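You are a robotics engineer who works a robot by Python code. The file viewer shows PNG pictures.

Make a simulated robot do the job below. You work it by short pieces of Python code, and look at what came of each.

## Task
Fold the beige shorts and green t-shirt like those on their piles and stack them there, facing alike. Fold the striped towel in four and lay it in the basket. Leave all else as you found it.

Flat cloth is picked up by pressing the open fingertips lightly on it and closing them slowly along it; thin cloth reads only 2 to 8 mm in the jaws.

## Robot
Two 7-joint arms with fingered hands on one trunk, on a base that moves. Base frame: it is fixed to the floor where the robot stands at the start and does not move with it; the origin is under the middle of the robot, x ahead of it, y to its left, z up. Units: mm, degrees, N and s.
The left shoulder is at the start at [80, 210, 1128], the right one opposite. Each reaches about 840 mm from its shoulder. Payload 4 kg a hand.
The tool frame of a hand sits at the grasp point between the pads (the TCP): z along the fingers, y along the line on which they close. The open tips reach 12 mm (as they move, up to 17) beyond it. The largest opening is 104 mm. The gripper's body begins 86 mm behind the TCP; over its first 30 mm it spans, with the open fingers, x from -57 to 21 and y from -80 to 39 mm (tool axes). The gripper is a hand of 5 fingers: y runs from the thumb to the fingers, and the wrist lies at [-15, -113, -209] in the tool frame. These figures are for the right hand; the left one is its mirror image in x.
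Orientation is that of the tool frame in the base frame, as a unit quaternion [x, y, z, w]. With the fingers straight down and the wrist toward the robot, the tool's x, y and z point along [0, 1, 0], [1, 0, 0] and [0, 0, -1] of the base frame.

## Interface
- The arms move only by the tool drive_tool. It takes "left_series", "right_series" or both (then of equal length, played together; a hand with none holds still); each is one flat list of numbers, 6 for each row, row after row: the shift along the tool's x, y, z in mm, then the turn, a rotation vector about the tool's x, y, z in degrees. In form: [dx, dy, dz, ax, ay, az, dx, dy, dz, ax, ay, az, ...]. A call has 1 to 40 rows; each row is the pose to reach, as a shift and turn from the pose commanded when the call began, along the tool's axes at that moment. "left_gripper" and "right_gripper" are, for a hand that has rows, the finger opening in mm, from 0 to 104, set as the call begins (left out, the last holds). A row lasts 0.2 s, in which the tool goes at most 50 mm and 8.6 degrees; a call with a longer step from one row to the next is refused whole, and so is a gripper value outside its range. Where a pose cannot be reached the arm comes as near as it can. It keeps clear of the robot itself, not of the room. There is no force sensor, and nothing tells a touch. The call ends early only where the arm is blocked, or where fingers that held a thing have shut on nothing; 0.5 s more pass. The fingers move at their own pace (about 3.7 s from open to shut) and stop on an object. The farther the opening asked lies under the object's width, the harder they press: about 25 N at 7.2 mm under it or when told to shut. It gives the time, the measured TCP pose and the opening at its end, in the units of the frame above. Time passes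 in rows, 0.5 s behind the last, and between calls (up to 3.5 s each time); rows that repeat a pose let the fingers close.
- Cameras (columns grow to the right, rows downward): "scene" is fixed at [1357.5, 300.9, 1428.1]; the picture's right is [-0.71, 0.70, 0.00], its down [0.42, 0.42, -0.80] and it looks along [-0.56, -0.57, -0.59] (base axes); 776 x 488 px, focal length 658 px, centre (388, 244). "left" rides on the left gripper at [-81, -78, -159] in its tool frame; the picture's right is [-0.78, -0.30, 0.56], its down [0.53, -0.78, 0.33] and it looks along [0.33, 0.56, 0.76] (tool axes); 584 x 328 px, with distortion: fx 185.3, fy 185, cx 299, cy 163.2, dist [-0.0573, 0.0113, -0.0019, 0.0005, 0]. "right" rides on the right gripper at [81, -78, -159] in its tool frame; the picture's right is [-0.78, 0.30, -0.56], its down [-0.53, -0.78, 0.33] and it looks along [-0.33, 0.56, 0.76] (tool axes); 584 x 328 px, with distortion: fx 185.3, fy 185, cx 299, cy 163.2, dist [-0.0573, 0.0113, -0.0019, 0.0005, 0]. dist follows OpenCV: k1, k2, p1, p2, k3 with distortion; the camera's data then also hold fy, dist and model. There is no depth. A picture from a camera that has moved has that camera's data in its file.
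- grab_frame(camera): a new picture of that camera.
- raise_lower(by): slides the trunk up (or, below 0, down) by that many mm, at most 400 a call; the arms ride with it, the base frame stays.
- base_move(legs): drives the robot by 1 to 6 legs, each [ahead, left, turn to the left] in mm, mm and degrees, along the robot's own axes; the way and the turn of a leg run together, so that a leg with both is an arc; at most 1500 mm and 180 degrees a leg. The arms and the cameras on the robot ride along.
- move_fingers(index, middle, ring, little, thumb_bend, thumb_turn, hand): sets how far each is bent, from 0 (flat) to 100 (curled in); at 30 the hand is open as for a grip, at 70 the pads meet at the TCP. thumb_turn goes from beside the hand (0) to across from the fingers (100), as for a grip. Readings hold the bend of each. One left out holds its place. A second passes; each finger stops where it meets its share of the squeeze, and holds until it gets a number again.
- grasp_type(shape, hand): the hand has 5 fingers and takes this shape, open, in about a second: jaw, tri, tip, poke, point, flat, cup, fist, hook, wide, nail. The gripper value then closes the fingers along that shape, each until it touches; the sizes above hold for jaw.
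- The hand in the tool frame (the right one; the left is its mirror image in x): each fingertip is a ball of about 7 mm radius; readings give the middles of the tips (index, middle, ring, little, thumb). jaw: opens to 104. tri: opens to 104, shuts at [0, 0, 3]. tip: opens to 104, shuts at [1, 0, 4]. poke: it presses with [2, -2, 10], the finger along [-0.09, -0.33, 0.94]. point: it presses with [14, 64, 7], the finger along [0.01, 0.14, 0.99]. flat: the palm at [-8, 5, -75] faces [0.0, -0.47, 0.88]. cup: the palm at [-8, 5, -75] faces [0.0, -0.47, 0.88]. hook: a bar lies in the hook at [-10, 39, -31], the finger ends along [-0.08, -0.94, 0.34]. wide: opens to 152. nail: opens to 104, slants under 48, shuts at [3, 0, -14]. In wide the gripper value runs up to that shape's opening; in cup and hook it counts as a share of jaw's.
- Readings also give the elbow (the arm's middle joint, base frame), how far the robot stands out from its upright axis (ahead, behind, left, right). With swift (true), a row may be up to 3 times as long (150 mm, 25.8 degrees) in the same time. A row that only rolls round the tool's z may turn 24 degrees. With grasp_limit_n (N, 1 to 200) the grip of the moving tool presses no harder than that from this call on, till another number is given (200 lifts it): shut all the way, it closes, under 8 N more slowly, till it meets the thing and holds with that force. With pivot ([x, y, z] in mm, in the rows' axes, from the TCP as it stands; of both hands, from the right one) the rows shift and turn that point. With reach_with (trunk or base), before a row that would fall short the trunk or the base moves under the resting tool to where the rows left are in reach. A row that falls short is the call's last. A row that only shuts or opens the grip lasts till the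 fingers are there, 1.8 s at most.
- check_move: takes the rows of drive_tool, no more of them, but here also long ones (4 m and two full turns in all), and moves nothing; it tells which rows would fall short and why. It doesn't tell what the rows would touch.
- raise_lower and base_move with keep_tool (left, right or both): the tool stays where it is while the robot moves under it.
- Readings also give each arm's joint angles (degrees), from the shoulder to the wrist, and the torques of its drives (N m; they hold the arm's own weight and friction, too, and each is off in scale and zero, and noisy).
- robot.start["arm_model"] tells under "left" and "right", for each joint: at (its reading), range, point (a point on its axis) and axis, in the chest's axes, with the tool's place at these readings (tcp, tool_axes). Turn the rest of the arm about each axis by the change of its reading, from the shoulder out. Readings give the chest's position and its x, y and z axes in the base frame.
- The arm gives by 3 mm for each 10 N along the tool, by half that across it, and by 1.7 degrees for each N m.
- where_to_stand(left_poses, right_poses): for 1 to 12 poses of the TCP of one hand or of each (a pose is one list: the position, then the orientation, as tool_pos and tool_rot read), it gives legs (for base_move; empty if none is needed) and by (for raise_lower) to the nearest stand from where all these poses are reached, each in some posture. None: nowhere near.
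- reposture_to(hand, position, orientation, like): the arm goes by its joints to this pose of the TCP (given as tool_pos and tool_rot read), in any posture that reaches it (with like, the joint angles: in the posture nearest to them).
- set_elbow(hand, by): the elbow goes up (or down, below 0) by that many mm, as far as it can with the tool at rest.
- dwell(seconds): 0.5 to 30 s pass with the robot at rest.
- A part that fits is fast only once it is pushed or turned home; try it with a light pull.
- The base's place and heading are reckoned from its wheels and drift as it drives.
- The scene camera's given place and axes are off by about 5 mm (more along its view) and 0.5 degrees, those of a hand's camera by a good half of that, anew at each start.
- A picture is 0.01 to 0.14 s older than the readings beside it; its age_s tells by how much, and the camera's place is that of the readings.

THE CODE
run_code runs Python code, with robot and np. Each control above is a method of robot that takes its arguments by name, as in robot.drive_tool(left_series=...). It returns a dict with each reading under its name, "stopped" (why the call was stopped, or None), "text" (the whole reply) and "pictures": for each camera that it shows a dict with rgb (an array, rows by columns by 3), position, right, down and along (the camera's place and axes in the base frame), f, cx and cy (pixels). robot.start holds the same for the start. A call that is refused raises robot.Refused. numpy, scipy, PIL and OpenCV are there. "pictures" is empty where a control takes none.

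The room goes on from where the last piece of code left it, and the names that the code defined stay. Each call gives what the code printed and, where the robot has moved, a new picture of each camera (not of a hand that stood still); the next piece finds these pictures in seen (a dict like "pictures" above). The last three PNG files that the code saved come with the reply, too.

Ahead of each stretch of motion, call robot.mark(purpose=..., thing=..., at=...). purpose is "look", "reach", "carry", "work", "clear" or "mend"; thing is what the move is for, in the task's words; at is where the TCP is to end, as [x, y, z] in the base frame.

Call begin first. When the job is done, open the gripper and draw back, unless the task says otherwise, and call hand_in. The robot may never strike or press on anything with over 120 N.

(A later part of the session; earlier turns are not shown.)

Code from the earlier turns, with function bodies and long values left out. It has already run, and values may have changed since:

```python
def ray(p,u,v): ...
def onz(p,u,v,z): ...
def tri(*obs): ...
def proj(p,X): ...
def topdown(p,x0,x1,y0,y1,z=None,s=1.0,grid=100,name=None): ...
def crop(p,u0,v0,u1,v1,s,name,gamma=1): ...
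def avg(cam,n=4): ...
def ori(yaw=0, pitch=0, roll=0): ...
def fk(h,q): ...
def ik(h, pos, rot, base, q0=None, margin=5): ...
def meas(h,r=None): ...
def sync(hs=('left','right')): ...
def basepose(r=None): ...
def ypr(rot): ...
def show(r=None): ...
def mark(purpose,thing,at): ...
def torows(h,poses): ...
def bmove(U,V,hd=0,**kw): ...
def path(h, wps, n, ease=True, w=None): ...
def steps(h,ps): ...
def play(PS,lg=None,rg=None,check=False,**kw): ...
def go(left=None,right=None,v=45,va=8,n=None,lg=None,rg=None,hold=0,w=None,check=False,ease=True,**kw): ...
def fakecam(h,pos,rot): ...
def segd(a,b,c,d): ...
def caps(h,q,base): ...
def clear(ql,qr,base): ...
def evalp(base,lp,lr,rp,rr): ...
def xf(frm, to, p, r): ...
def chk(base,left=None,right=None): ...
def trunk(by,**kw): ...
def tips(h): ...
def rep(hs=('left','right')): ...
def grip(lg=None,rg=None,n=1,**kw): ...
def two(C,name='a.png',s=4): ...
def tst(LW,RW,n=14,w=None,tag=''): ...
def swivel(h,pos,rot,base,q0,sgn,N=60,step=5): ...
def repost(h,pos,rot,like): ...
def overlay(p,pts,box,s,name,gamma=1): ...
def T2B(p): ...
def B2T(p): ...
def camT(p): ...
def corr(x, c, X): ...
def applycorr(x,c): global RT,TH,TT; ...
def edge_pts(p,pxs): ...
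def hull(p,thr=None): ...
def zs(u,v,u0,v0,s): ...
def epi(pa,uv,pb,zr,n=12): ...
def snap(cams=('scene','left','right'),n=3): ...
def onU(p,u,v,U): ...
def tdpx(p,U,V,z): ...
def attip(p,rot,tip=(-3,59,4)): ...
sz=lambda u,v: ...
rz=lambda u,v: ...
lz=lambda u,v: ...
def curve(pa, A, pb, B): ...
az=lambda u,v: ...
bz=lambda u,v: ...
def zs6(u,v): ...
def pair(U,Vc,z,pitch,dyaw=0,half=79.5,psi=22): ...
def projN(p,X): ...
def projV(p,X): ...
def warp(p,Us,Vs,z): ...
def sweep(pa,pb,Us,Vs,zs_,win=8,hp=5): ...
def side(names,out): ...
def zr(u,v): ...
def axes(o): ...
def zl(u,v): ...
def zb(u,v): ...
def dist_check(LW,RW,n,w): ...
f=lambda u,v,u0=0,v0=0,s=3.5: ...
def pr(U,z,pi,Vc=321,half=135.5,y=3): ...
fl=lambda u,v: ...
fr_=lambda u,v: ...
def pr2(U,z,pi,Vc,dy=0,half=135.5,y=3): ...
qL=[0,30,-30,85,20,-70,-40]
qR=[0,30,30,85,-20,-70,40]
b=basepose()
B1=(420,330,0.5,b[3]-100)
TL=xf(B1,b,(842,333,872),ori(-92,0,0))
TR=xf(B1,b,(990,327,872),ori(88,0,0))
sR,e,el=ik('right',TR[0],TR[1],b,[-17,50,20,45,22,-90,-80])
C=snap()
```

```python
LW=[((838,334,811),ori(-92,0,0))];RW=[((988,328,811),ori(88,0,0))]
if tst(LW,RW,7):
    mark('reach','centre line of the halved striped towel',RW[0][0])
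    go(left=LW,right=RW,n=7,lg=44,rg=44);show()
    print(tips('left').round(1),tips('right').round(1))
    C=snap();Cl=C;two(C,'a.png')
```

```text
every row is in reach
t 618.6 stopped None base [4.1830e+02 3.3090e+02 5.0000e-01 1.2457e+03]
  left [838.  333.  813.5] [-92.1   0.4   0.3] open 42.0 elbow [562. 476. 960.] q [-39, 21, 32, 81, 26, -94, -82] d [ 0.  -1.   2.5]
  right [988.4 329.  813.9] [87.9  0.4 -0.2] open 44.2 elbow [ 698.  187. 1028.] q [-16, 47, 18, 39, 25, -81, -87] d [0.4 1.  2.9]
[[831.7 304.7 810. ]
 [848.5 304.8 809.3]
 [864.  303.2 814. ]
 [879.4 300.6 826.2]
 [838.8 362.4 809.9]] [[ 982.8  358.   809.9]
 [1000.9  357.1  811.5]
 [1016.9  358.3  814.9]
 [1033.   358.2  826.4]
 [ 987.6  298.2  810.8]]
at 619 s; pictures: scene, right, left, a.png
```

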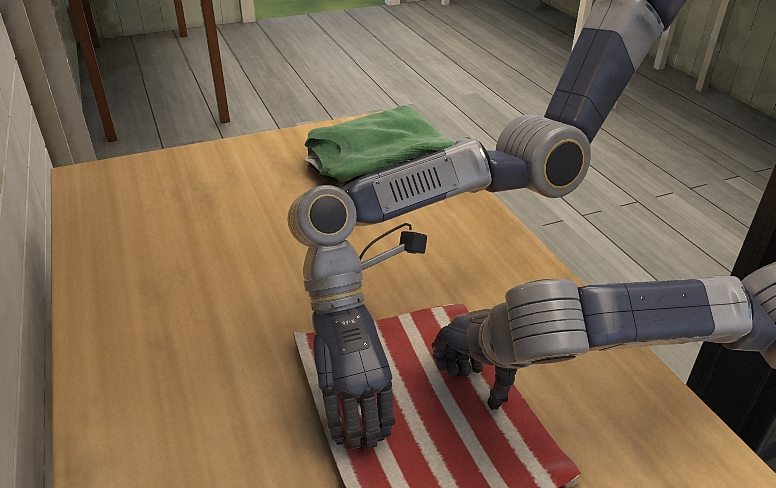

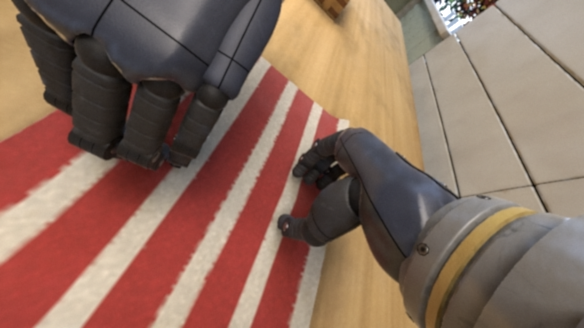

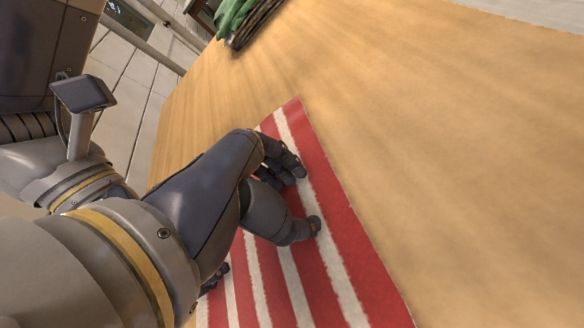

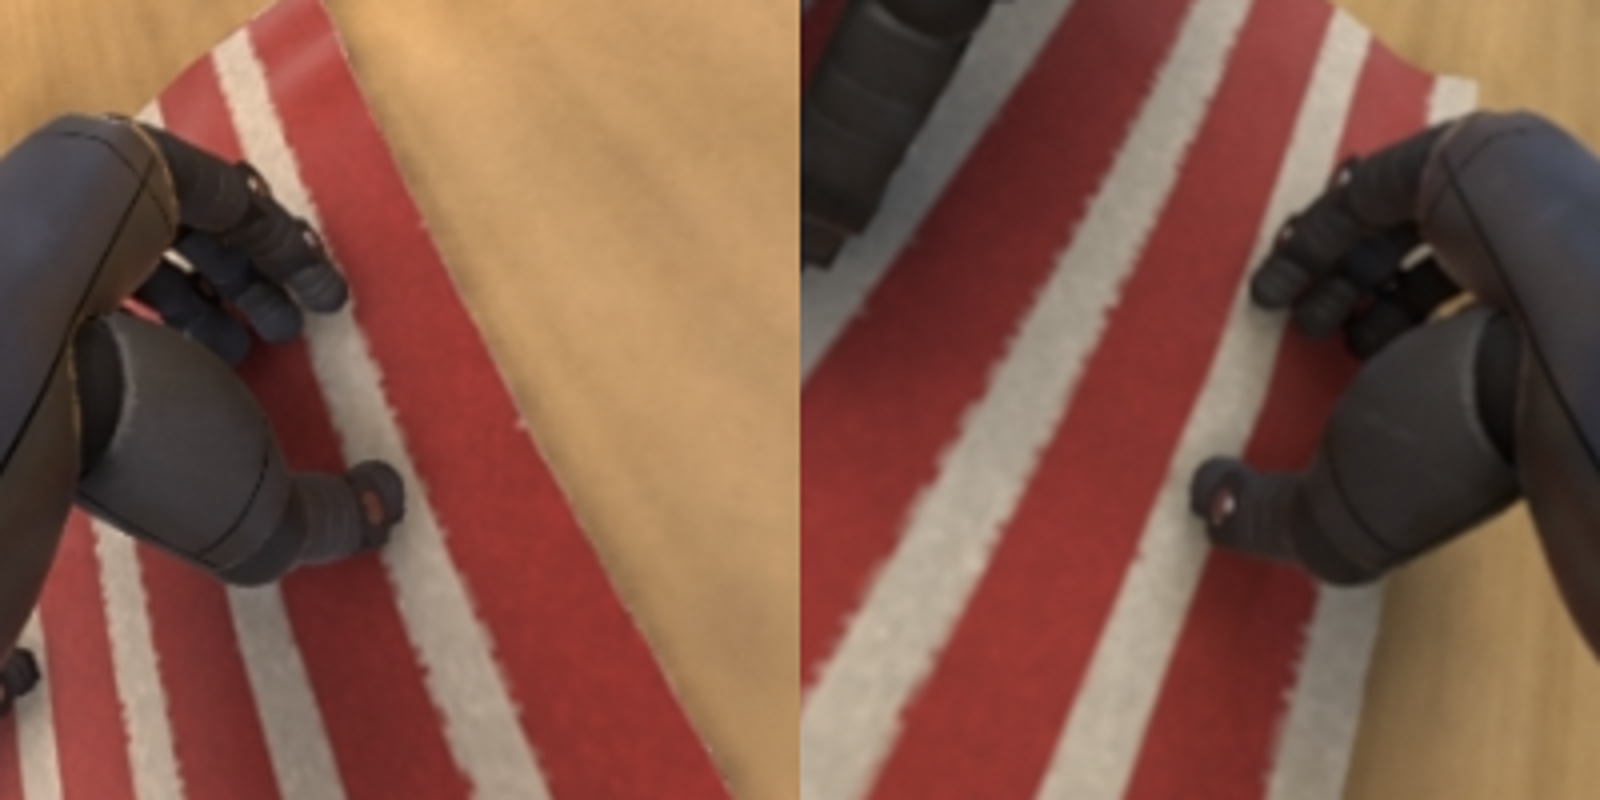

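```python
grip(0,0,n=2);show()
C=snap();Cm=C;two(C,'b.png')
topdown(C['left'],740,1080,120,540,z=805,s=2,grid=50,name='l.png');topdown(C['right'],740,1080,120,540,z=805,s=2,grid=50,name='r.png');side(['l.png','r.png'],'a.png');two(C,'b.png');topdown(C['scene'],740,1080,120,540,z=805,s=2,grid=50,name='s.png');
```

```text
t 621.1 stopped None base [4.1830e+02 3.3090e+02 5.0000e-01 1.2455e+03]
  left [838.2 332.6 813.4] [-92.1   0.2   0.5] open 3.4 elbow [562. 476. 959.] q [-39, 21, 32, 81, 26, -94, -82] d [ 0.2 -1.4  2.4]
  right [988.4 329.1 814.6] [87.9  0.2 -0.1] open 0.0 elbow [ 698.  187. 1029.] q [-16, 48, 17, 39, 24, -81, -86] d [0.4 1.1 3.6]
at 623 s; pictures: scene, right, left, a.png, b.png, s.png
```

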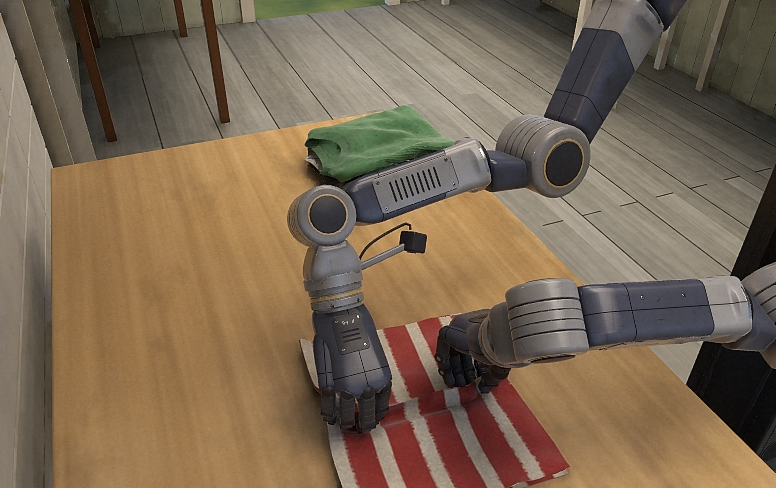

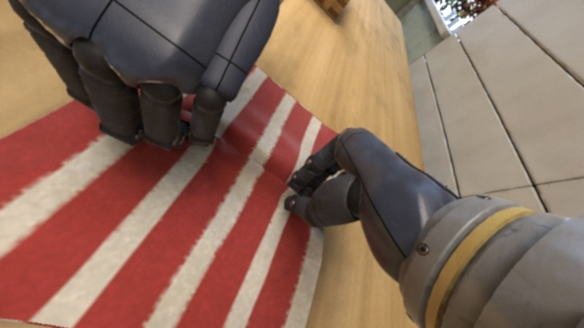

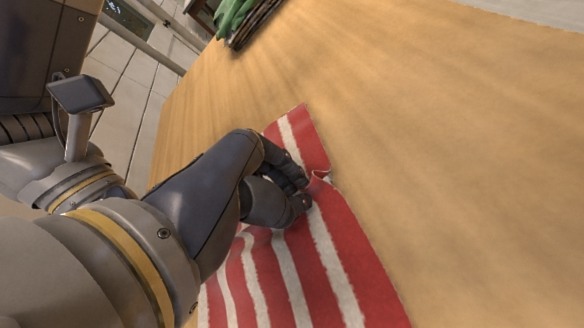

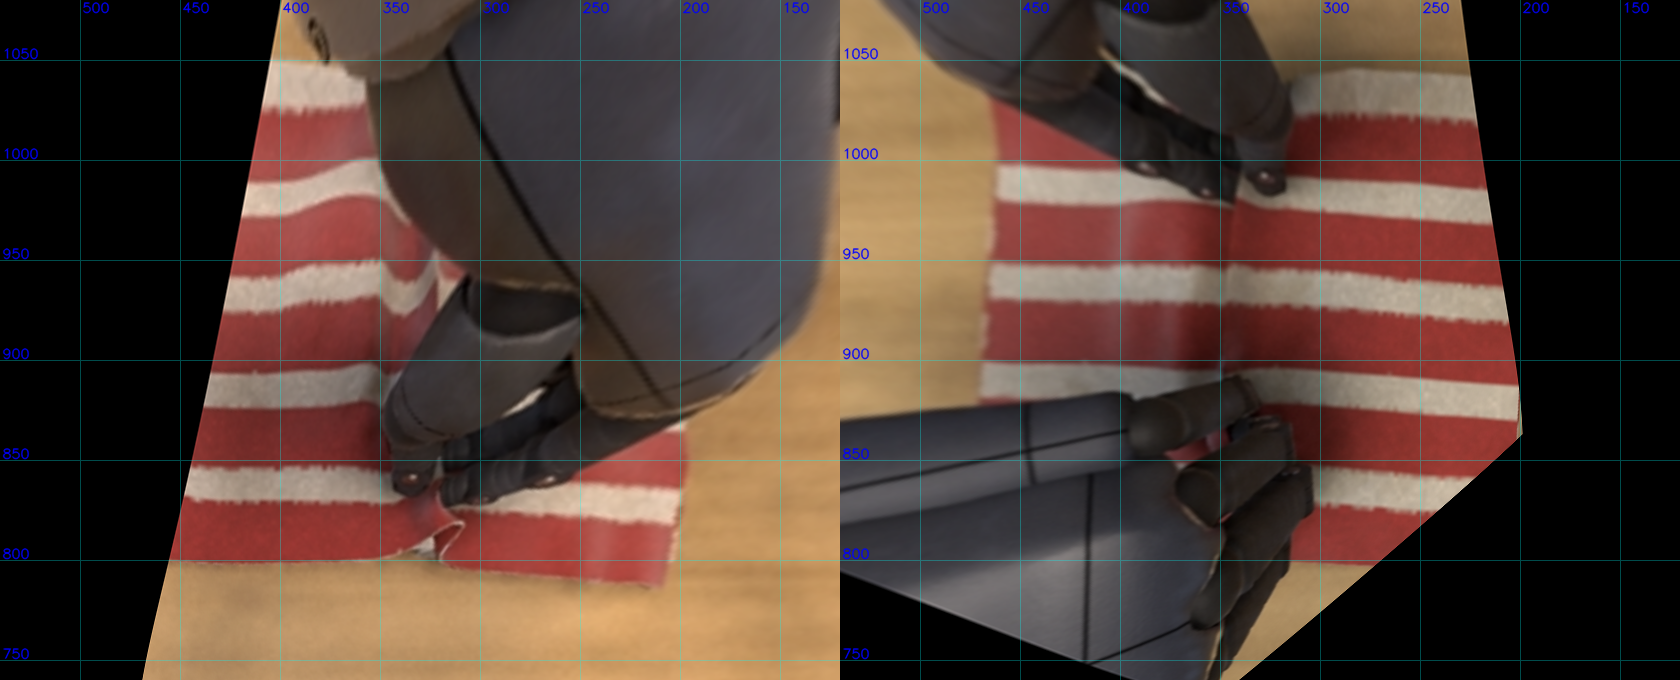

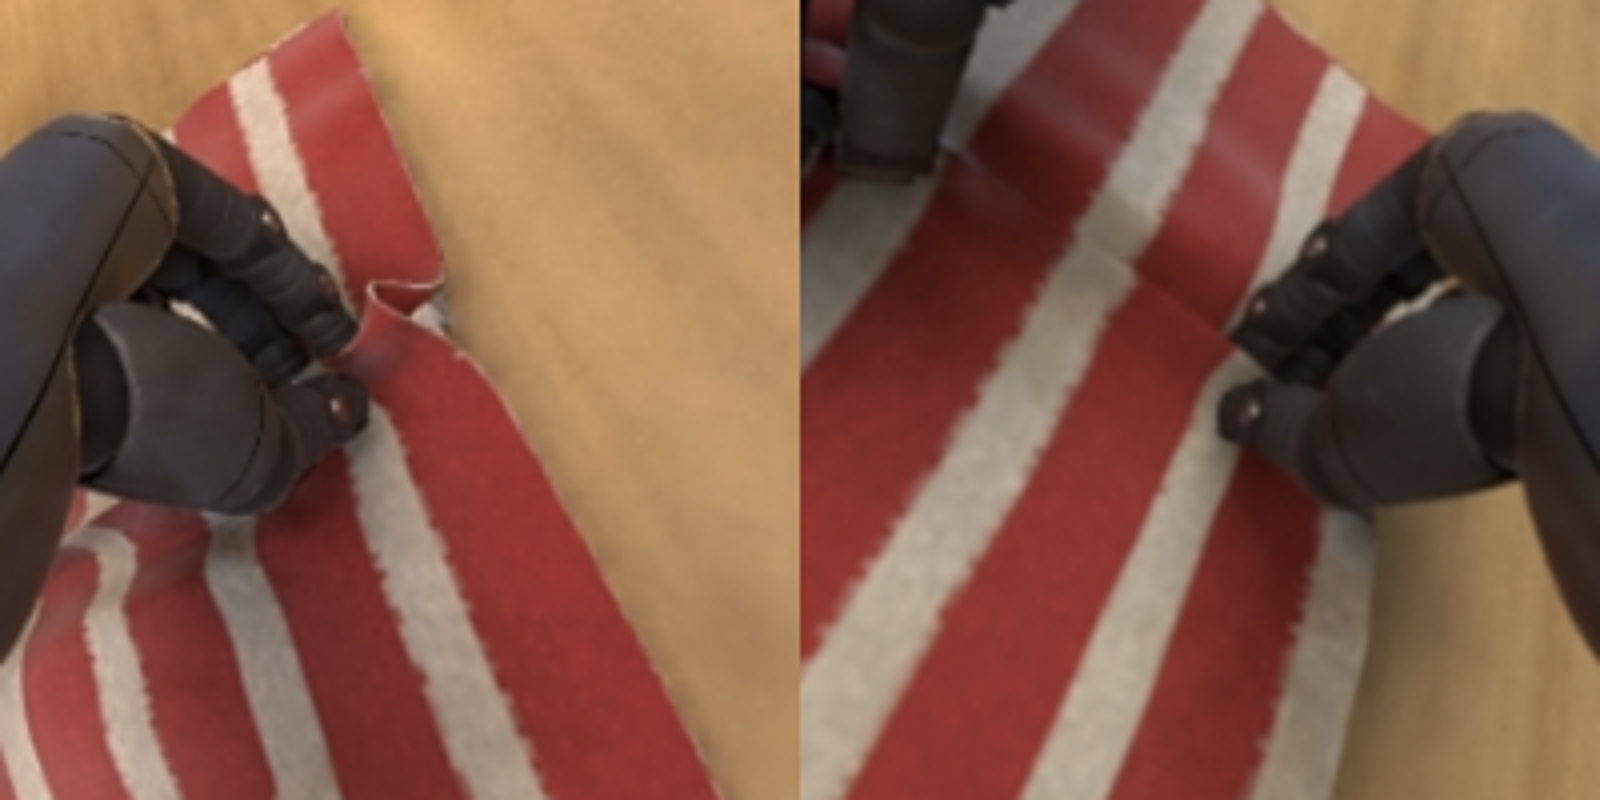

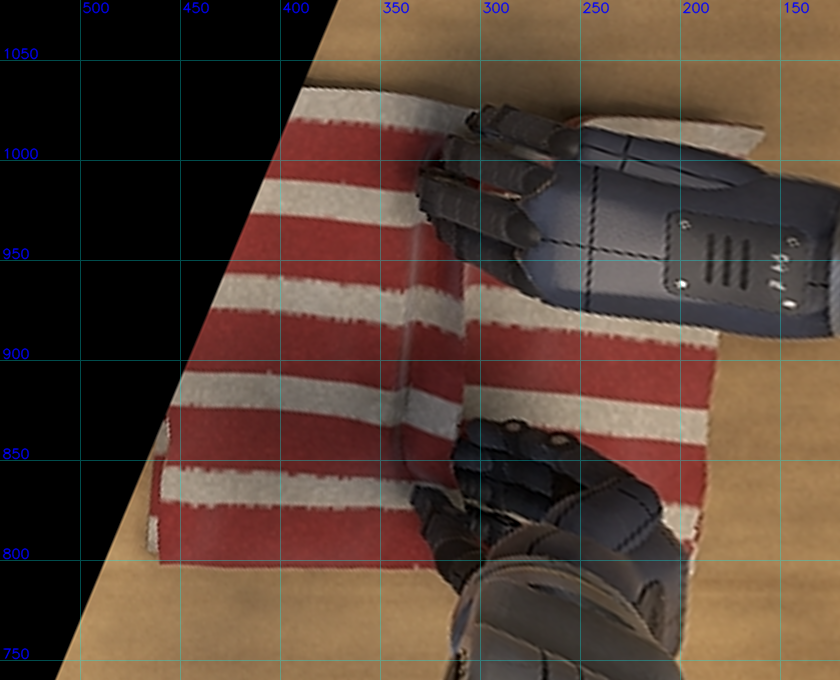

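```python
LW=[((838,334,858),ori(-92,0,0))];RW=[((988,328,858),ori(88,0,0))]
mark('work','fold the striped towel in four',RW[0][0])
go(left=LW,right=RW,n=4);show()
C=snap();Cn=C;two(C,'b.png');crop(C['scene'],270,280,600,488,3.5,'s.png',.8)
```

```text
t 624.8 stopped None base [4.1830e+02 3.3090e+02 5.0000e-01 1.2454e+03]
  left [838.7 333.1 856.8] [-92.   -0.    0.1] open 3.1 elbow [573. 470. 964.] q [-38, 24, 31, 86, 25, -101, -77] d [ 0.7 -0.9 -1.2]
  right [988.9 328.4 856.7] [88.   0.1  0. ] open 0.0 elbow [ 700.  190. 1031.] q [-17, 48, 17, 47, 24, -88, -82] d [ 0.9  0.4 -1.3]
at 625 s; pictures: scene, right, left, b.png, s.png
```

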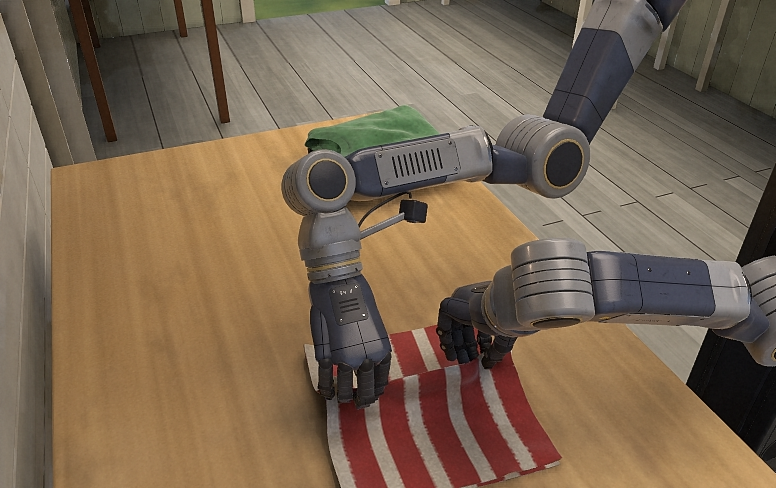

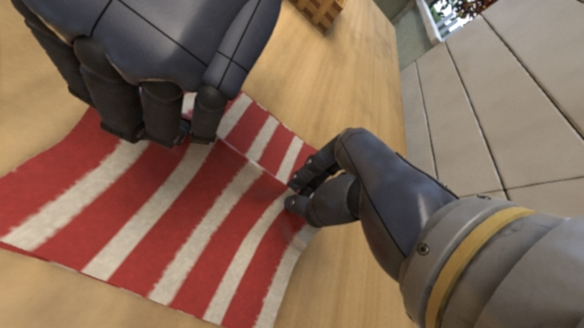

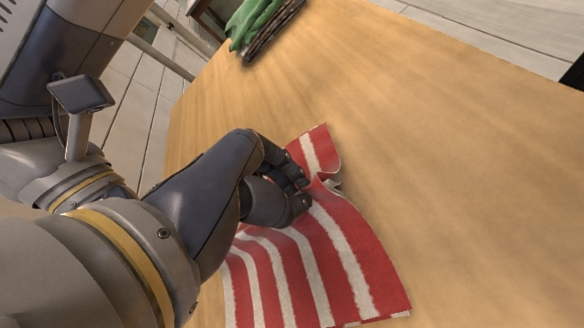

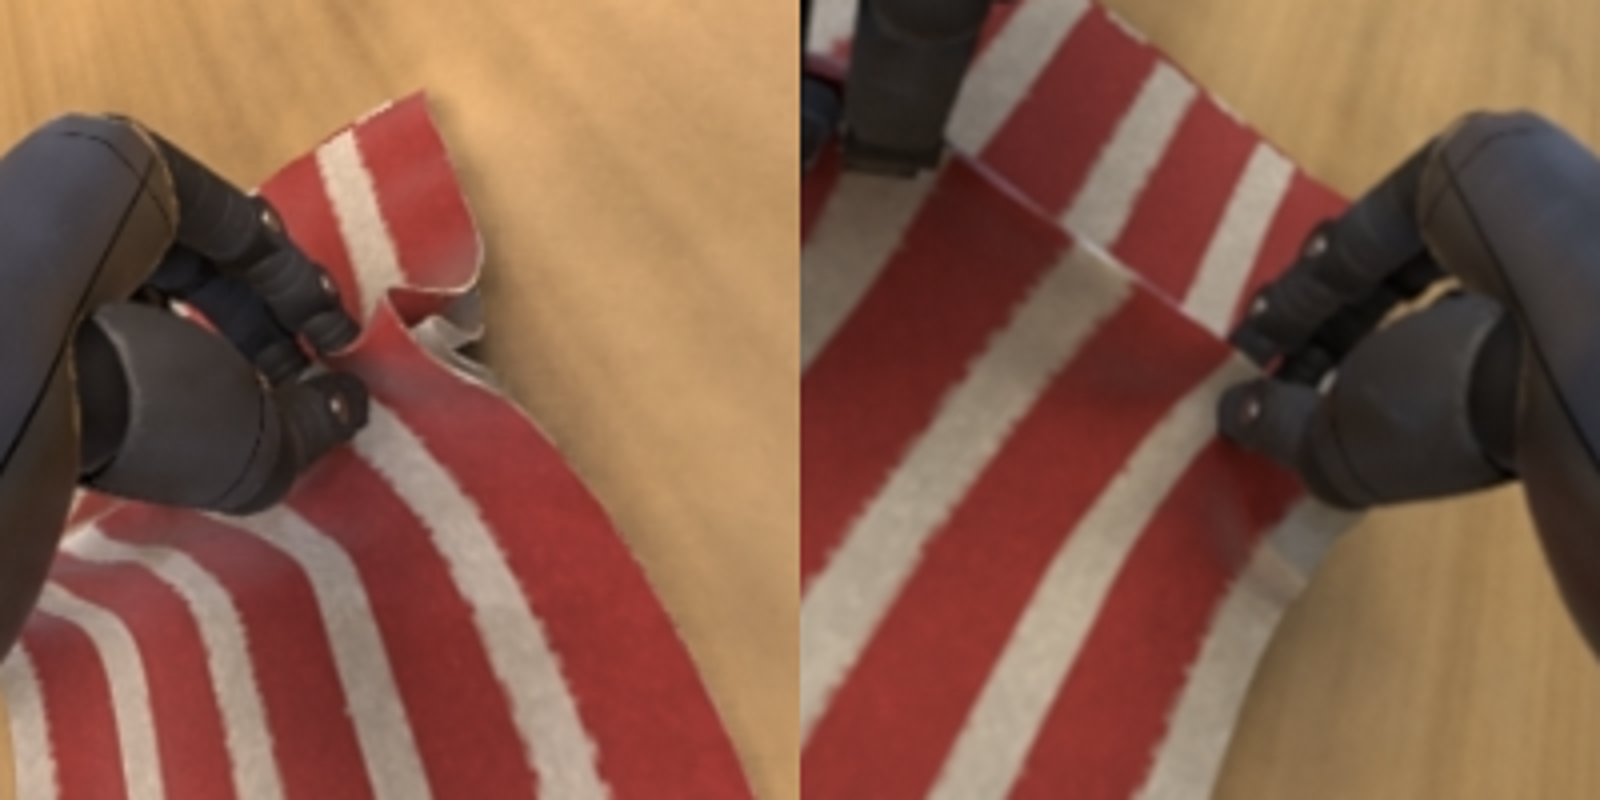

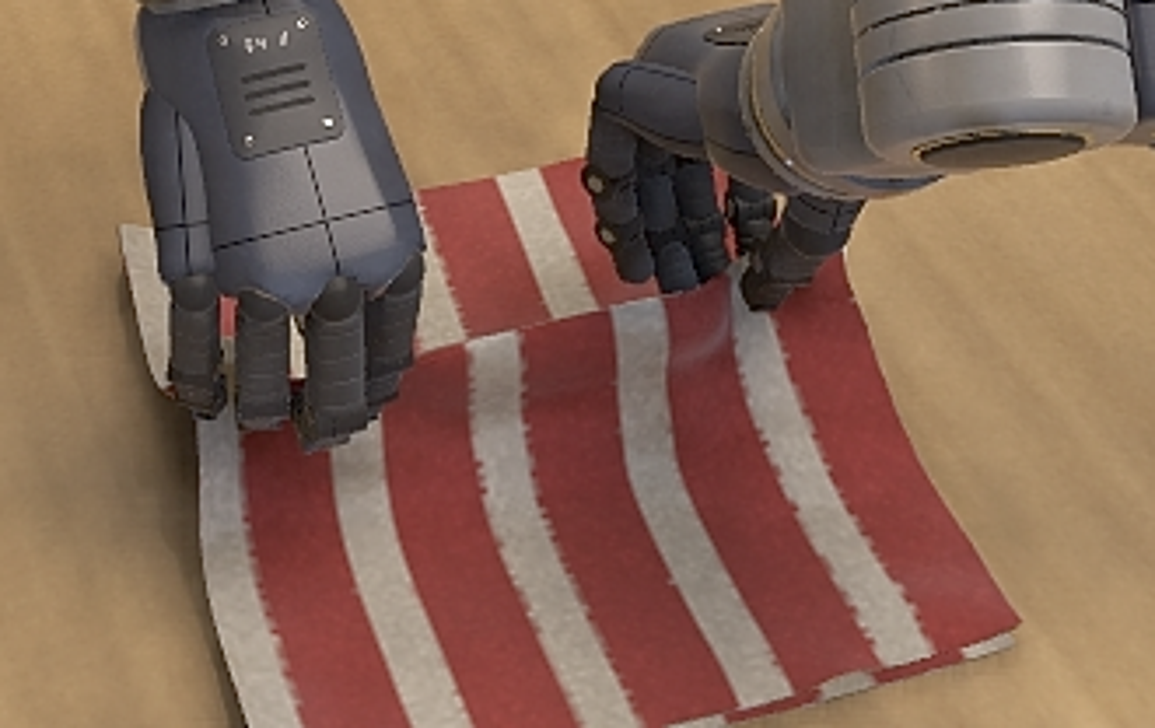

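```python
LW=[((838,334,990),ori(-92,0,0))];RW=[((988,328,990),ori(88,0,0))]
if tst(LW,RW,8):
    mark('work','fold the striped towel in four',RW[0][0])
    go(left=LW,right=RW,n=8);show()
    C=snap();Co=C;crop(C['left'],180,100,460,328,4,'l.png',.8);crop(C['right'],100,100,400,328,4,'r.png',.8);crop(C['scene'],270,200,600,488,3.5,'s.png',.8)
```

```text
every row is in reach
t 626.8 stopped None base [4.1830e+02 3.3090e+02 5.0000e-01 1.2455e+03]
  left [839.  333.3 988. ] [-92.    0.   -0.1] open 3.1 elbow [646. 497. 988.] q [-17, 35, 2, 96, 39, -115, -55] d [ 1.  -0.7 -2. ]
  right [988.1 328.4 988.8] [88.1 -0.   0. ] open 0.0 elbow [ 728.  202. 1065.] q [-18, 57, 16, 58, 24, -105, -72] d [ 0.1  0.4 -1.2]
at 628 s; pictures: scene, right, left, l.png, r.png, s.png
```

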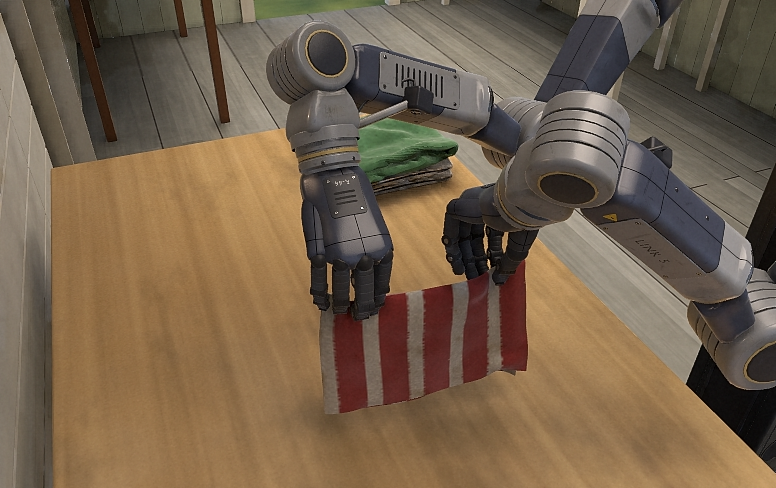

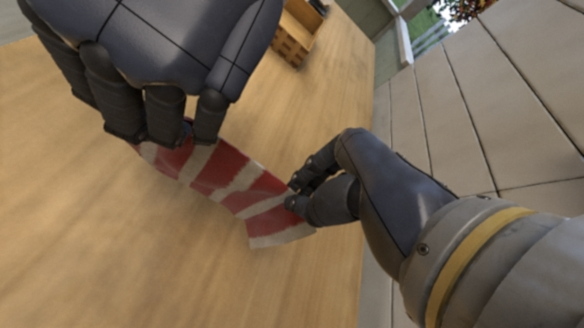

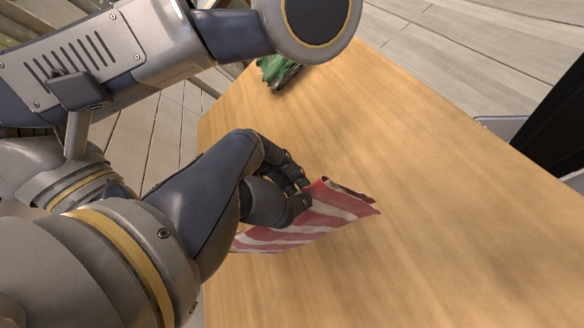

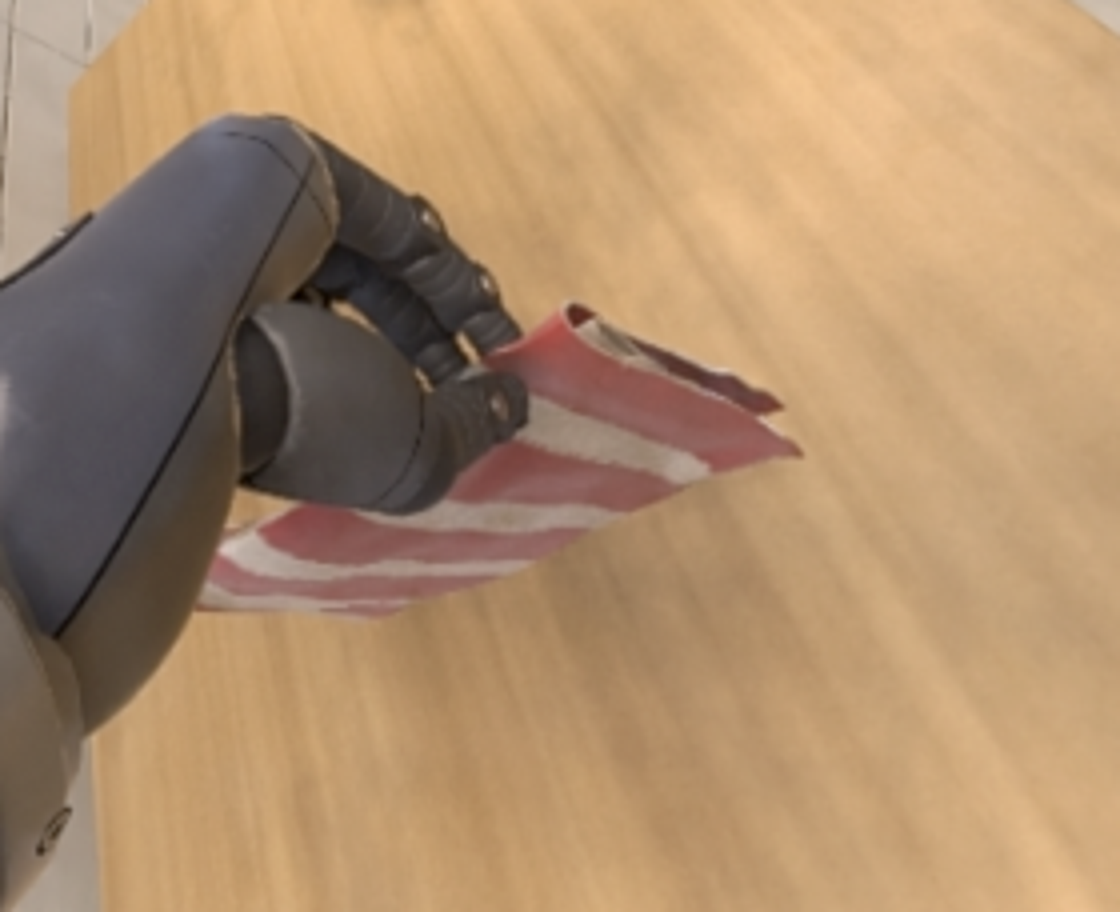

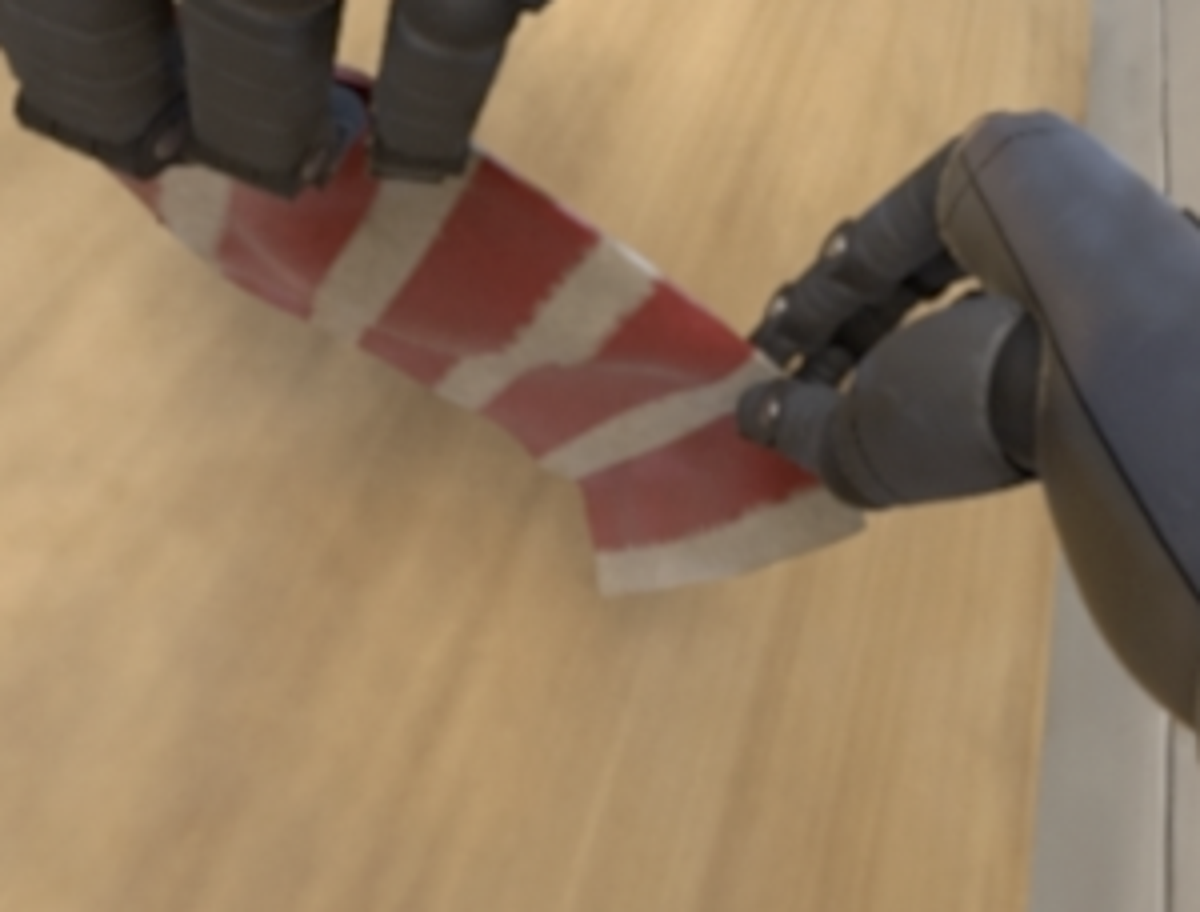

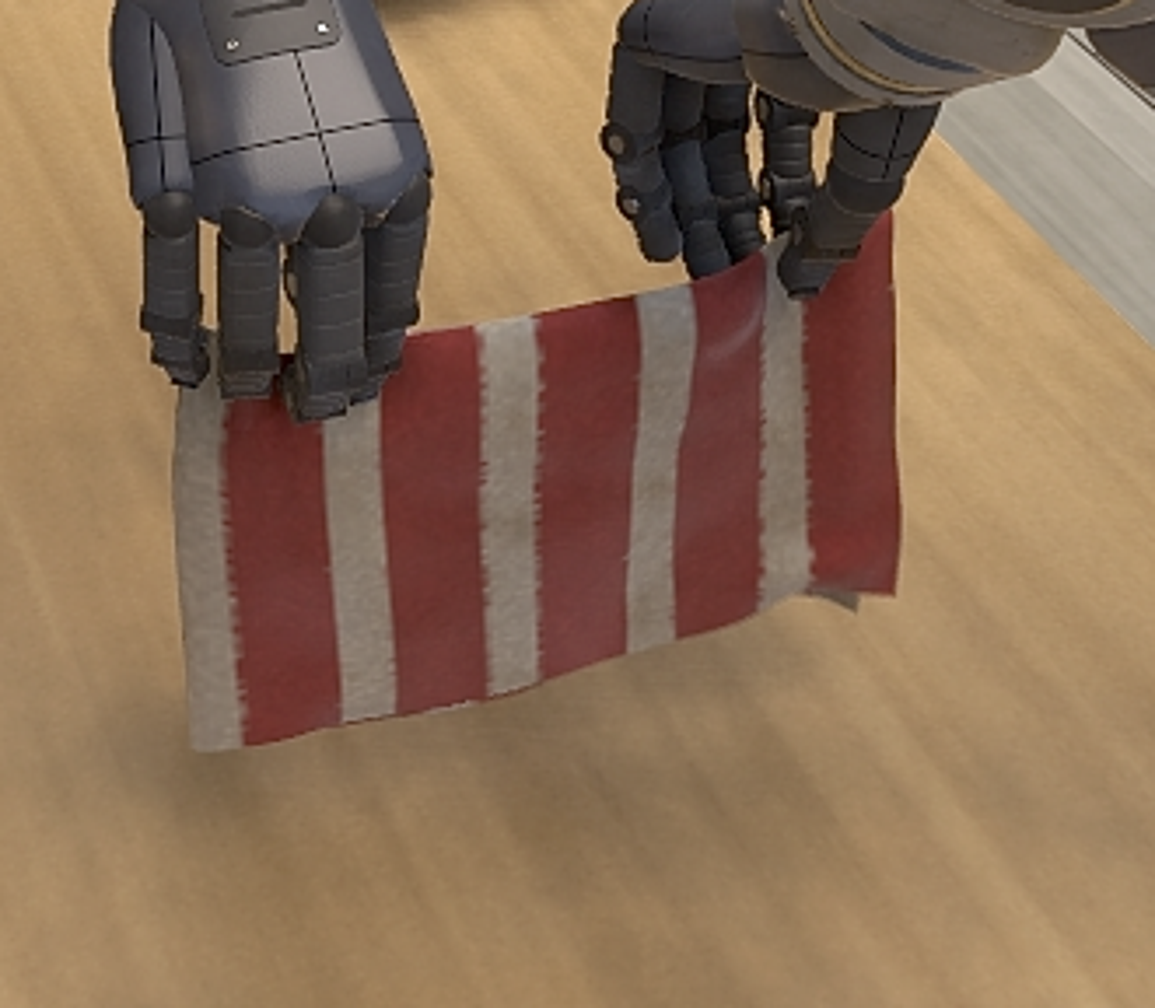

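```python
C=snap();Co=C
S_,L_,R_=C['scene'],C['left'],C['right']
print(tri((S_,*f(895,595,270,200,3.5)),(L_,*f(803,456,180,100,4))))
for z_ in(835,845): print(z_,onz(L_,*f(785,408,180,100,4),z_).round(),onz(S_,*f(192,750,270,200,3.5),z_).round(),onz(R_,*f(600,595,100,100,4),z_).round(),onz(S_,*f(540,682,270,200,3.5),z_).round(),onz(R_,*f(480,410,100,100,4),z_).round())
crop(R_,230,0,360,90,8,'r.png')
```

```text
(array([795.51265013, 356.50392627, 852.85920073]), [0.9214116575495663, 0.9214116575495396])
835 [793. 334. 835.] [1029.  313.  835.] [1016.  283.  835.] [914. 330. 835.] [940. 329. 835.]
845 [792. 337. 845.] [1031.  321.  845.] [1012.  282.  845.] [918. 338. 845.] [939. 326. 845.]
at 628 s; pictures: r.png
```

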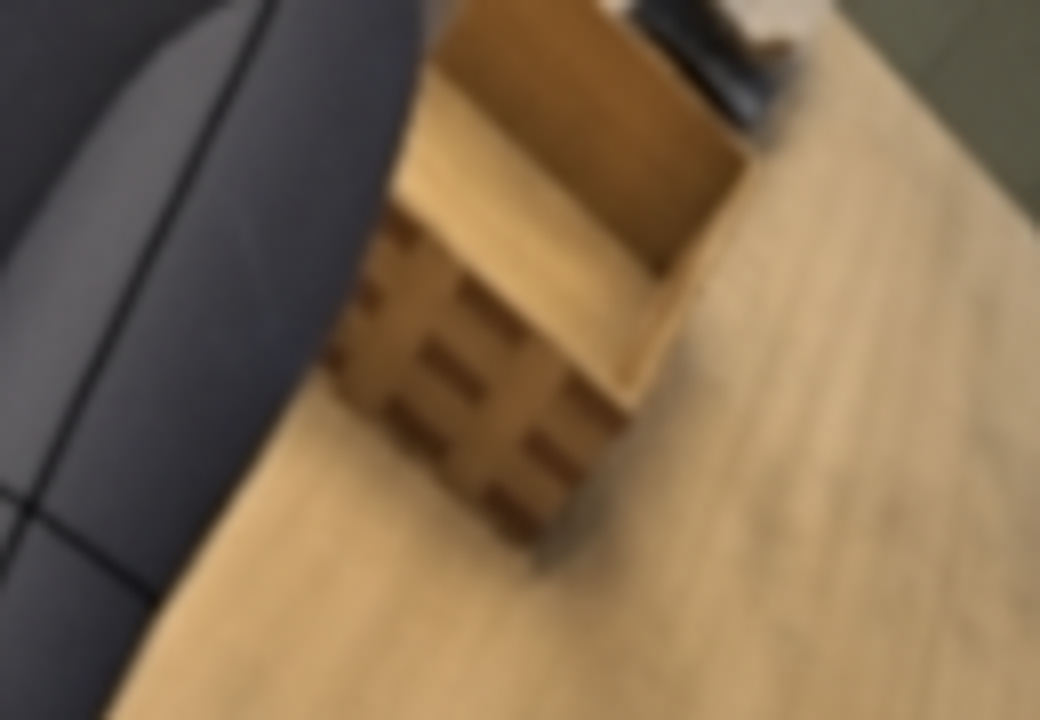

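```python
mark('carry','folded striped towel to the basket',(857,858,1035))
trunk(47);bmove(287,860,0.5);show()
C=snap();Cp=C
crop(C['left'],0,0,584,328,2,'l.png');crop(C['right'],0,0,584,328,2,'r.png')
topdown(C['left'],560,1020,720,1120,z=868,s=1.8,grid=50,name='l2.png');topdown(C['right'],560,1020,720,1120,z=868,s=1.8,grid=50,name='r2.png');side(['l2.png','r2.png'],'a.png')
crop(C['left'],0,0,584,328,2,'l.png');crop(C['right'],0,0,584,328,2,'r.png')
```

```text
t 633.1 stopped None base [ 283.2  849.7    1.5 1292.5]
  left [ 703.2  857.1 1035.5] [-91.3   0.1  -0.1] open 3.1 elbow [ 509. 1017. 1035.] q [-17, 35, 2, 96, 39, -115, -55] d [0. 0. 0.]
  right [ 853.   854.1 1035.6] [88.8 -0.   0. ] open 0.0 elbow [ 593.  725. 1113.] q [-18, 57, 17, 58, 23, -105, -72] d [0. 0. 0.]
at 634 s; pictures: scene, right, left, a.png, l.png, r.png
```

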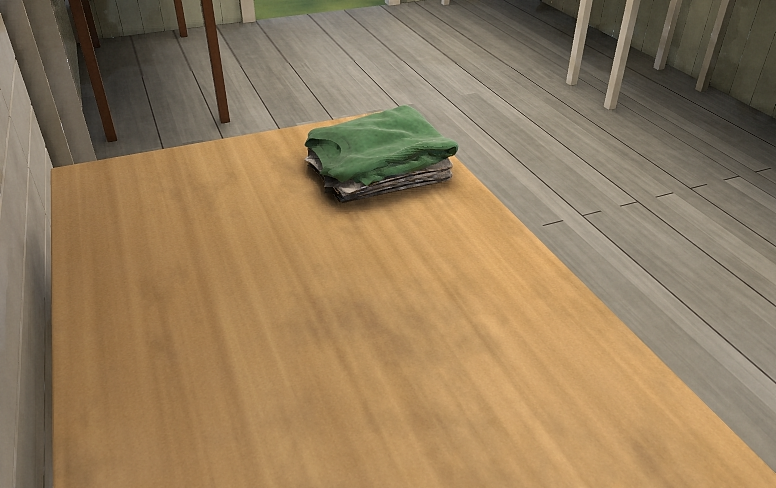

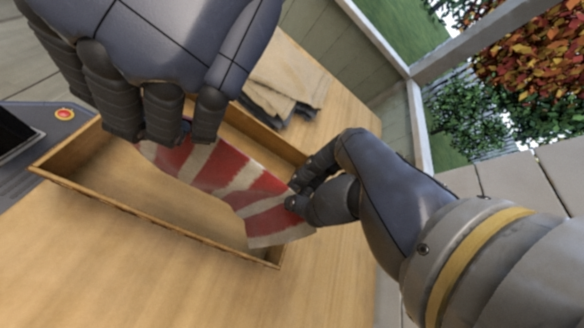

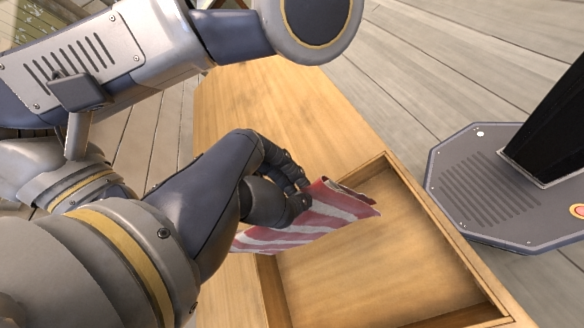

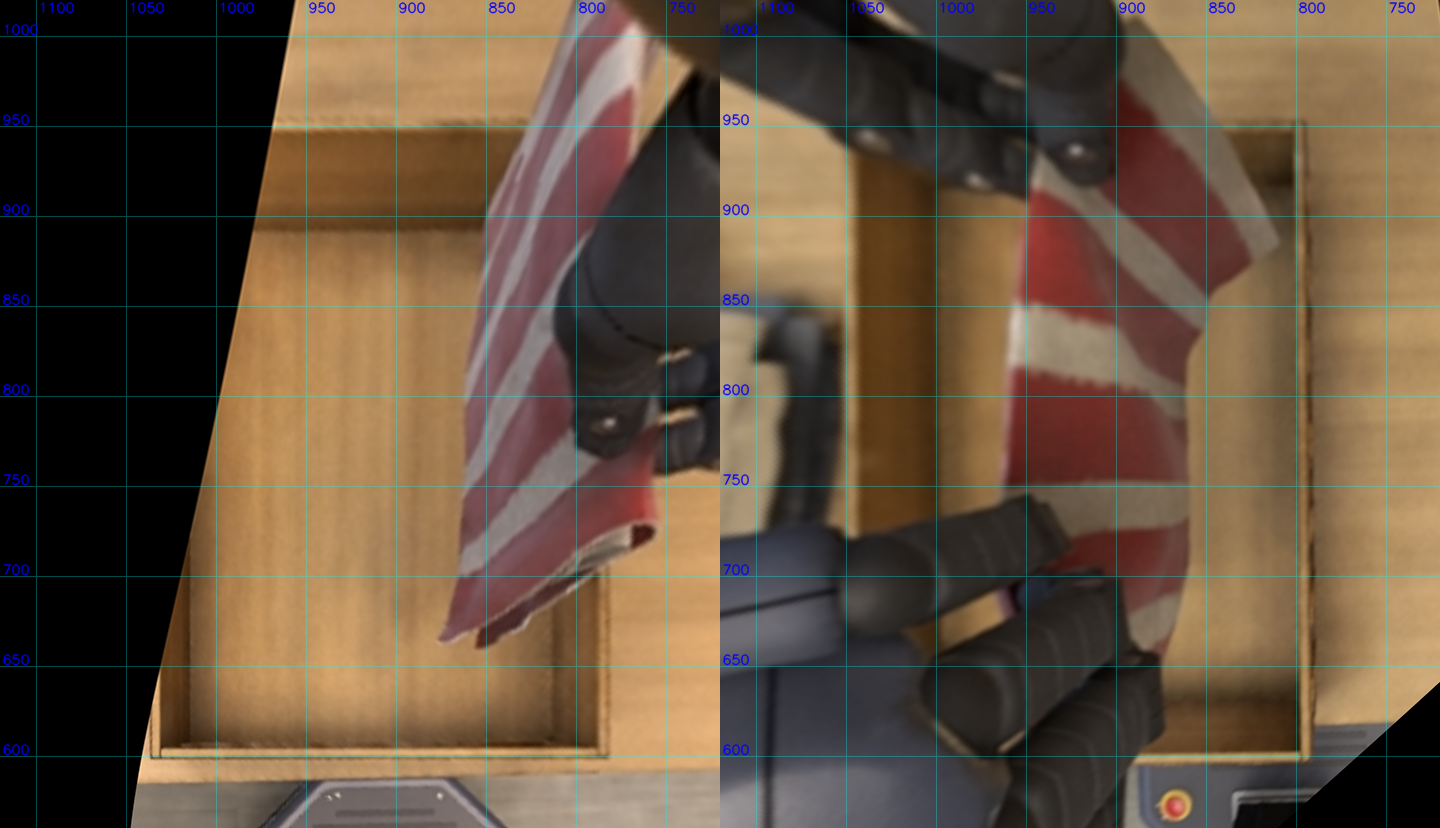

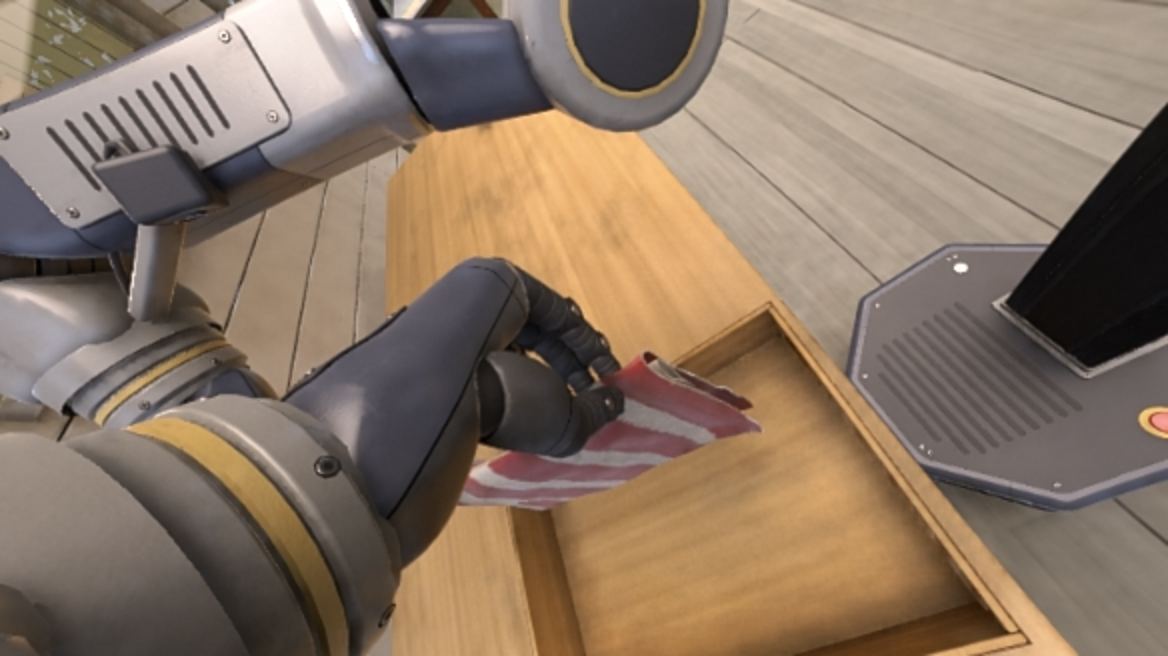

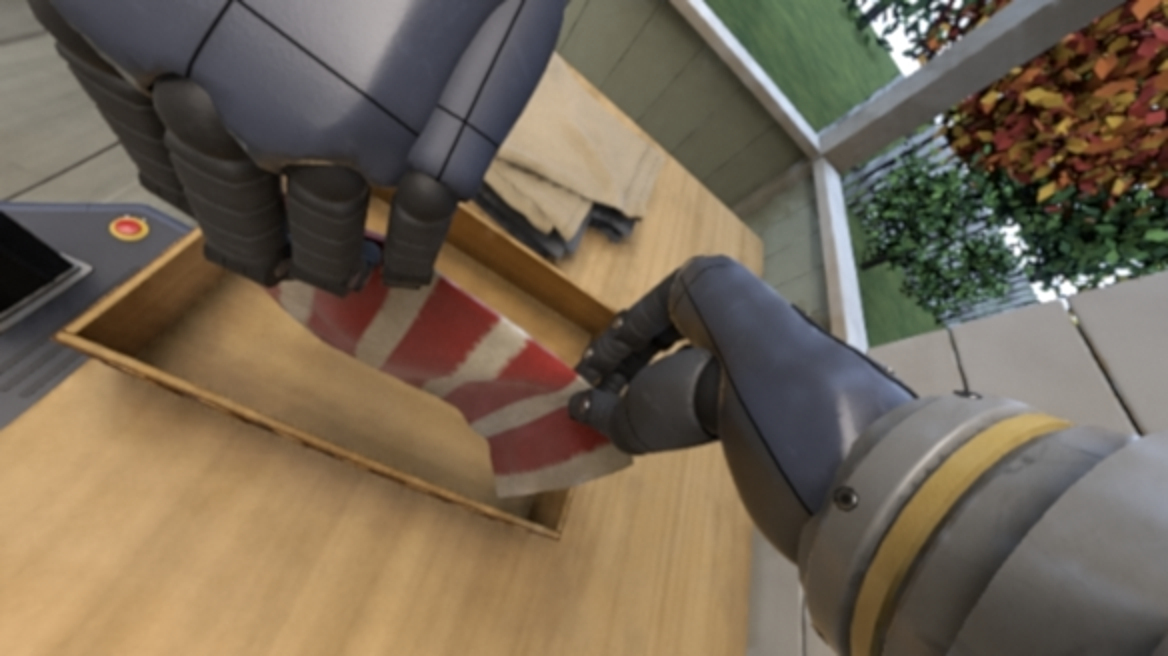

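```python
def pb(dV,z,lean=0,dU=0): return ((702+dU,853+dV,z),ori(-90,lean,0)),((852+dU,857+dV*0.97,z),ori(90,-lean,0))
PP=[pb(0,985),pb(2,953),pb(14,942,2),pb(36,933,4),pb(62,917,6)]
LW=[x[0] for x in PP];RW=[x[1] for x in PP]
rest=[pb(90,892,8),pb(108,868,8),pb(117,850,8)]
if tst(LW+[x[0] for x in rest],RW+[x[1] for x in rest],16):
    mark('carry','folded striped towel into the basket',RW[-1][0])
    go(left=LW,right=RW,n=11);show()
    C=snap(('left','right'));Cq=C
    crop(C['left'],180,100,520,328,3.5,'l.png',.8);crop(C['right'],60,80,400,328,3.5,'r.png',.8)
```

```text
every row is in reach
t 637.1 stopped None base [ 283.2  849.7    1.5 1292.5]
  left [702.2 914.7 917.5] [-90.1   6.    0.3] open 3.1 elbow [ 435. 1049. 1002.] q [-8, 19, 6, 90, 42, -103, -78] d [ 0.2 -0.3  0.5]
  right [851.9 916.6 917.2] [90.  -5.7  0.1] open 0.0 elbow [ 578.  742. 1102.] q [-24, 54, 13, 40, 20, -84, -74] d [-0.1 -0.6  0.2]
at 637 s; pictures: scene, right, left, l.png, r.png
```

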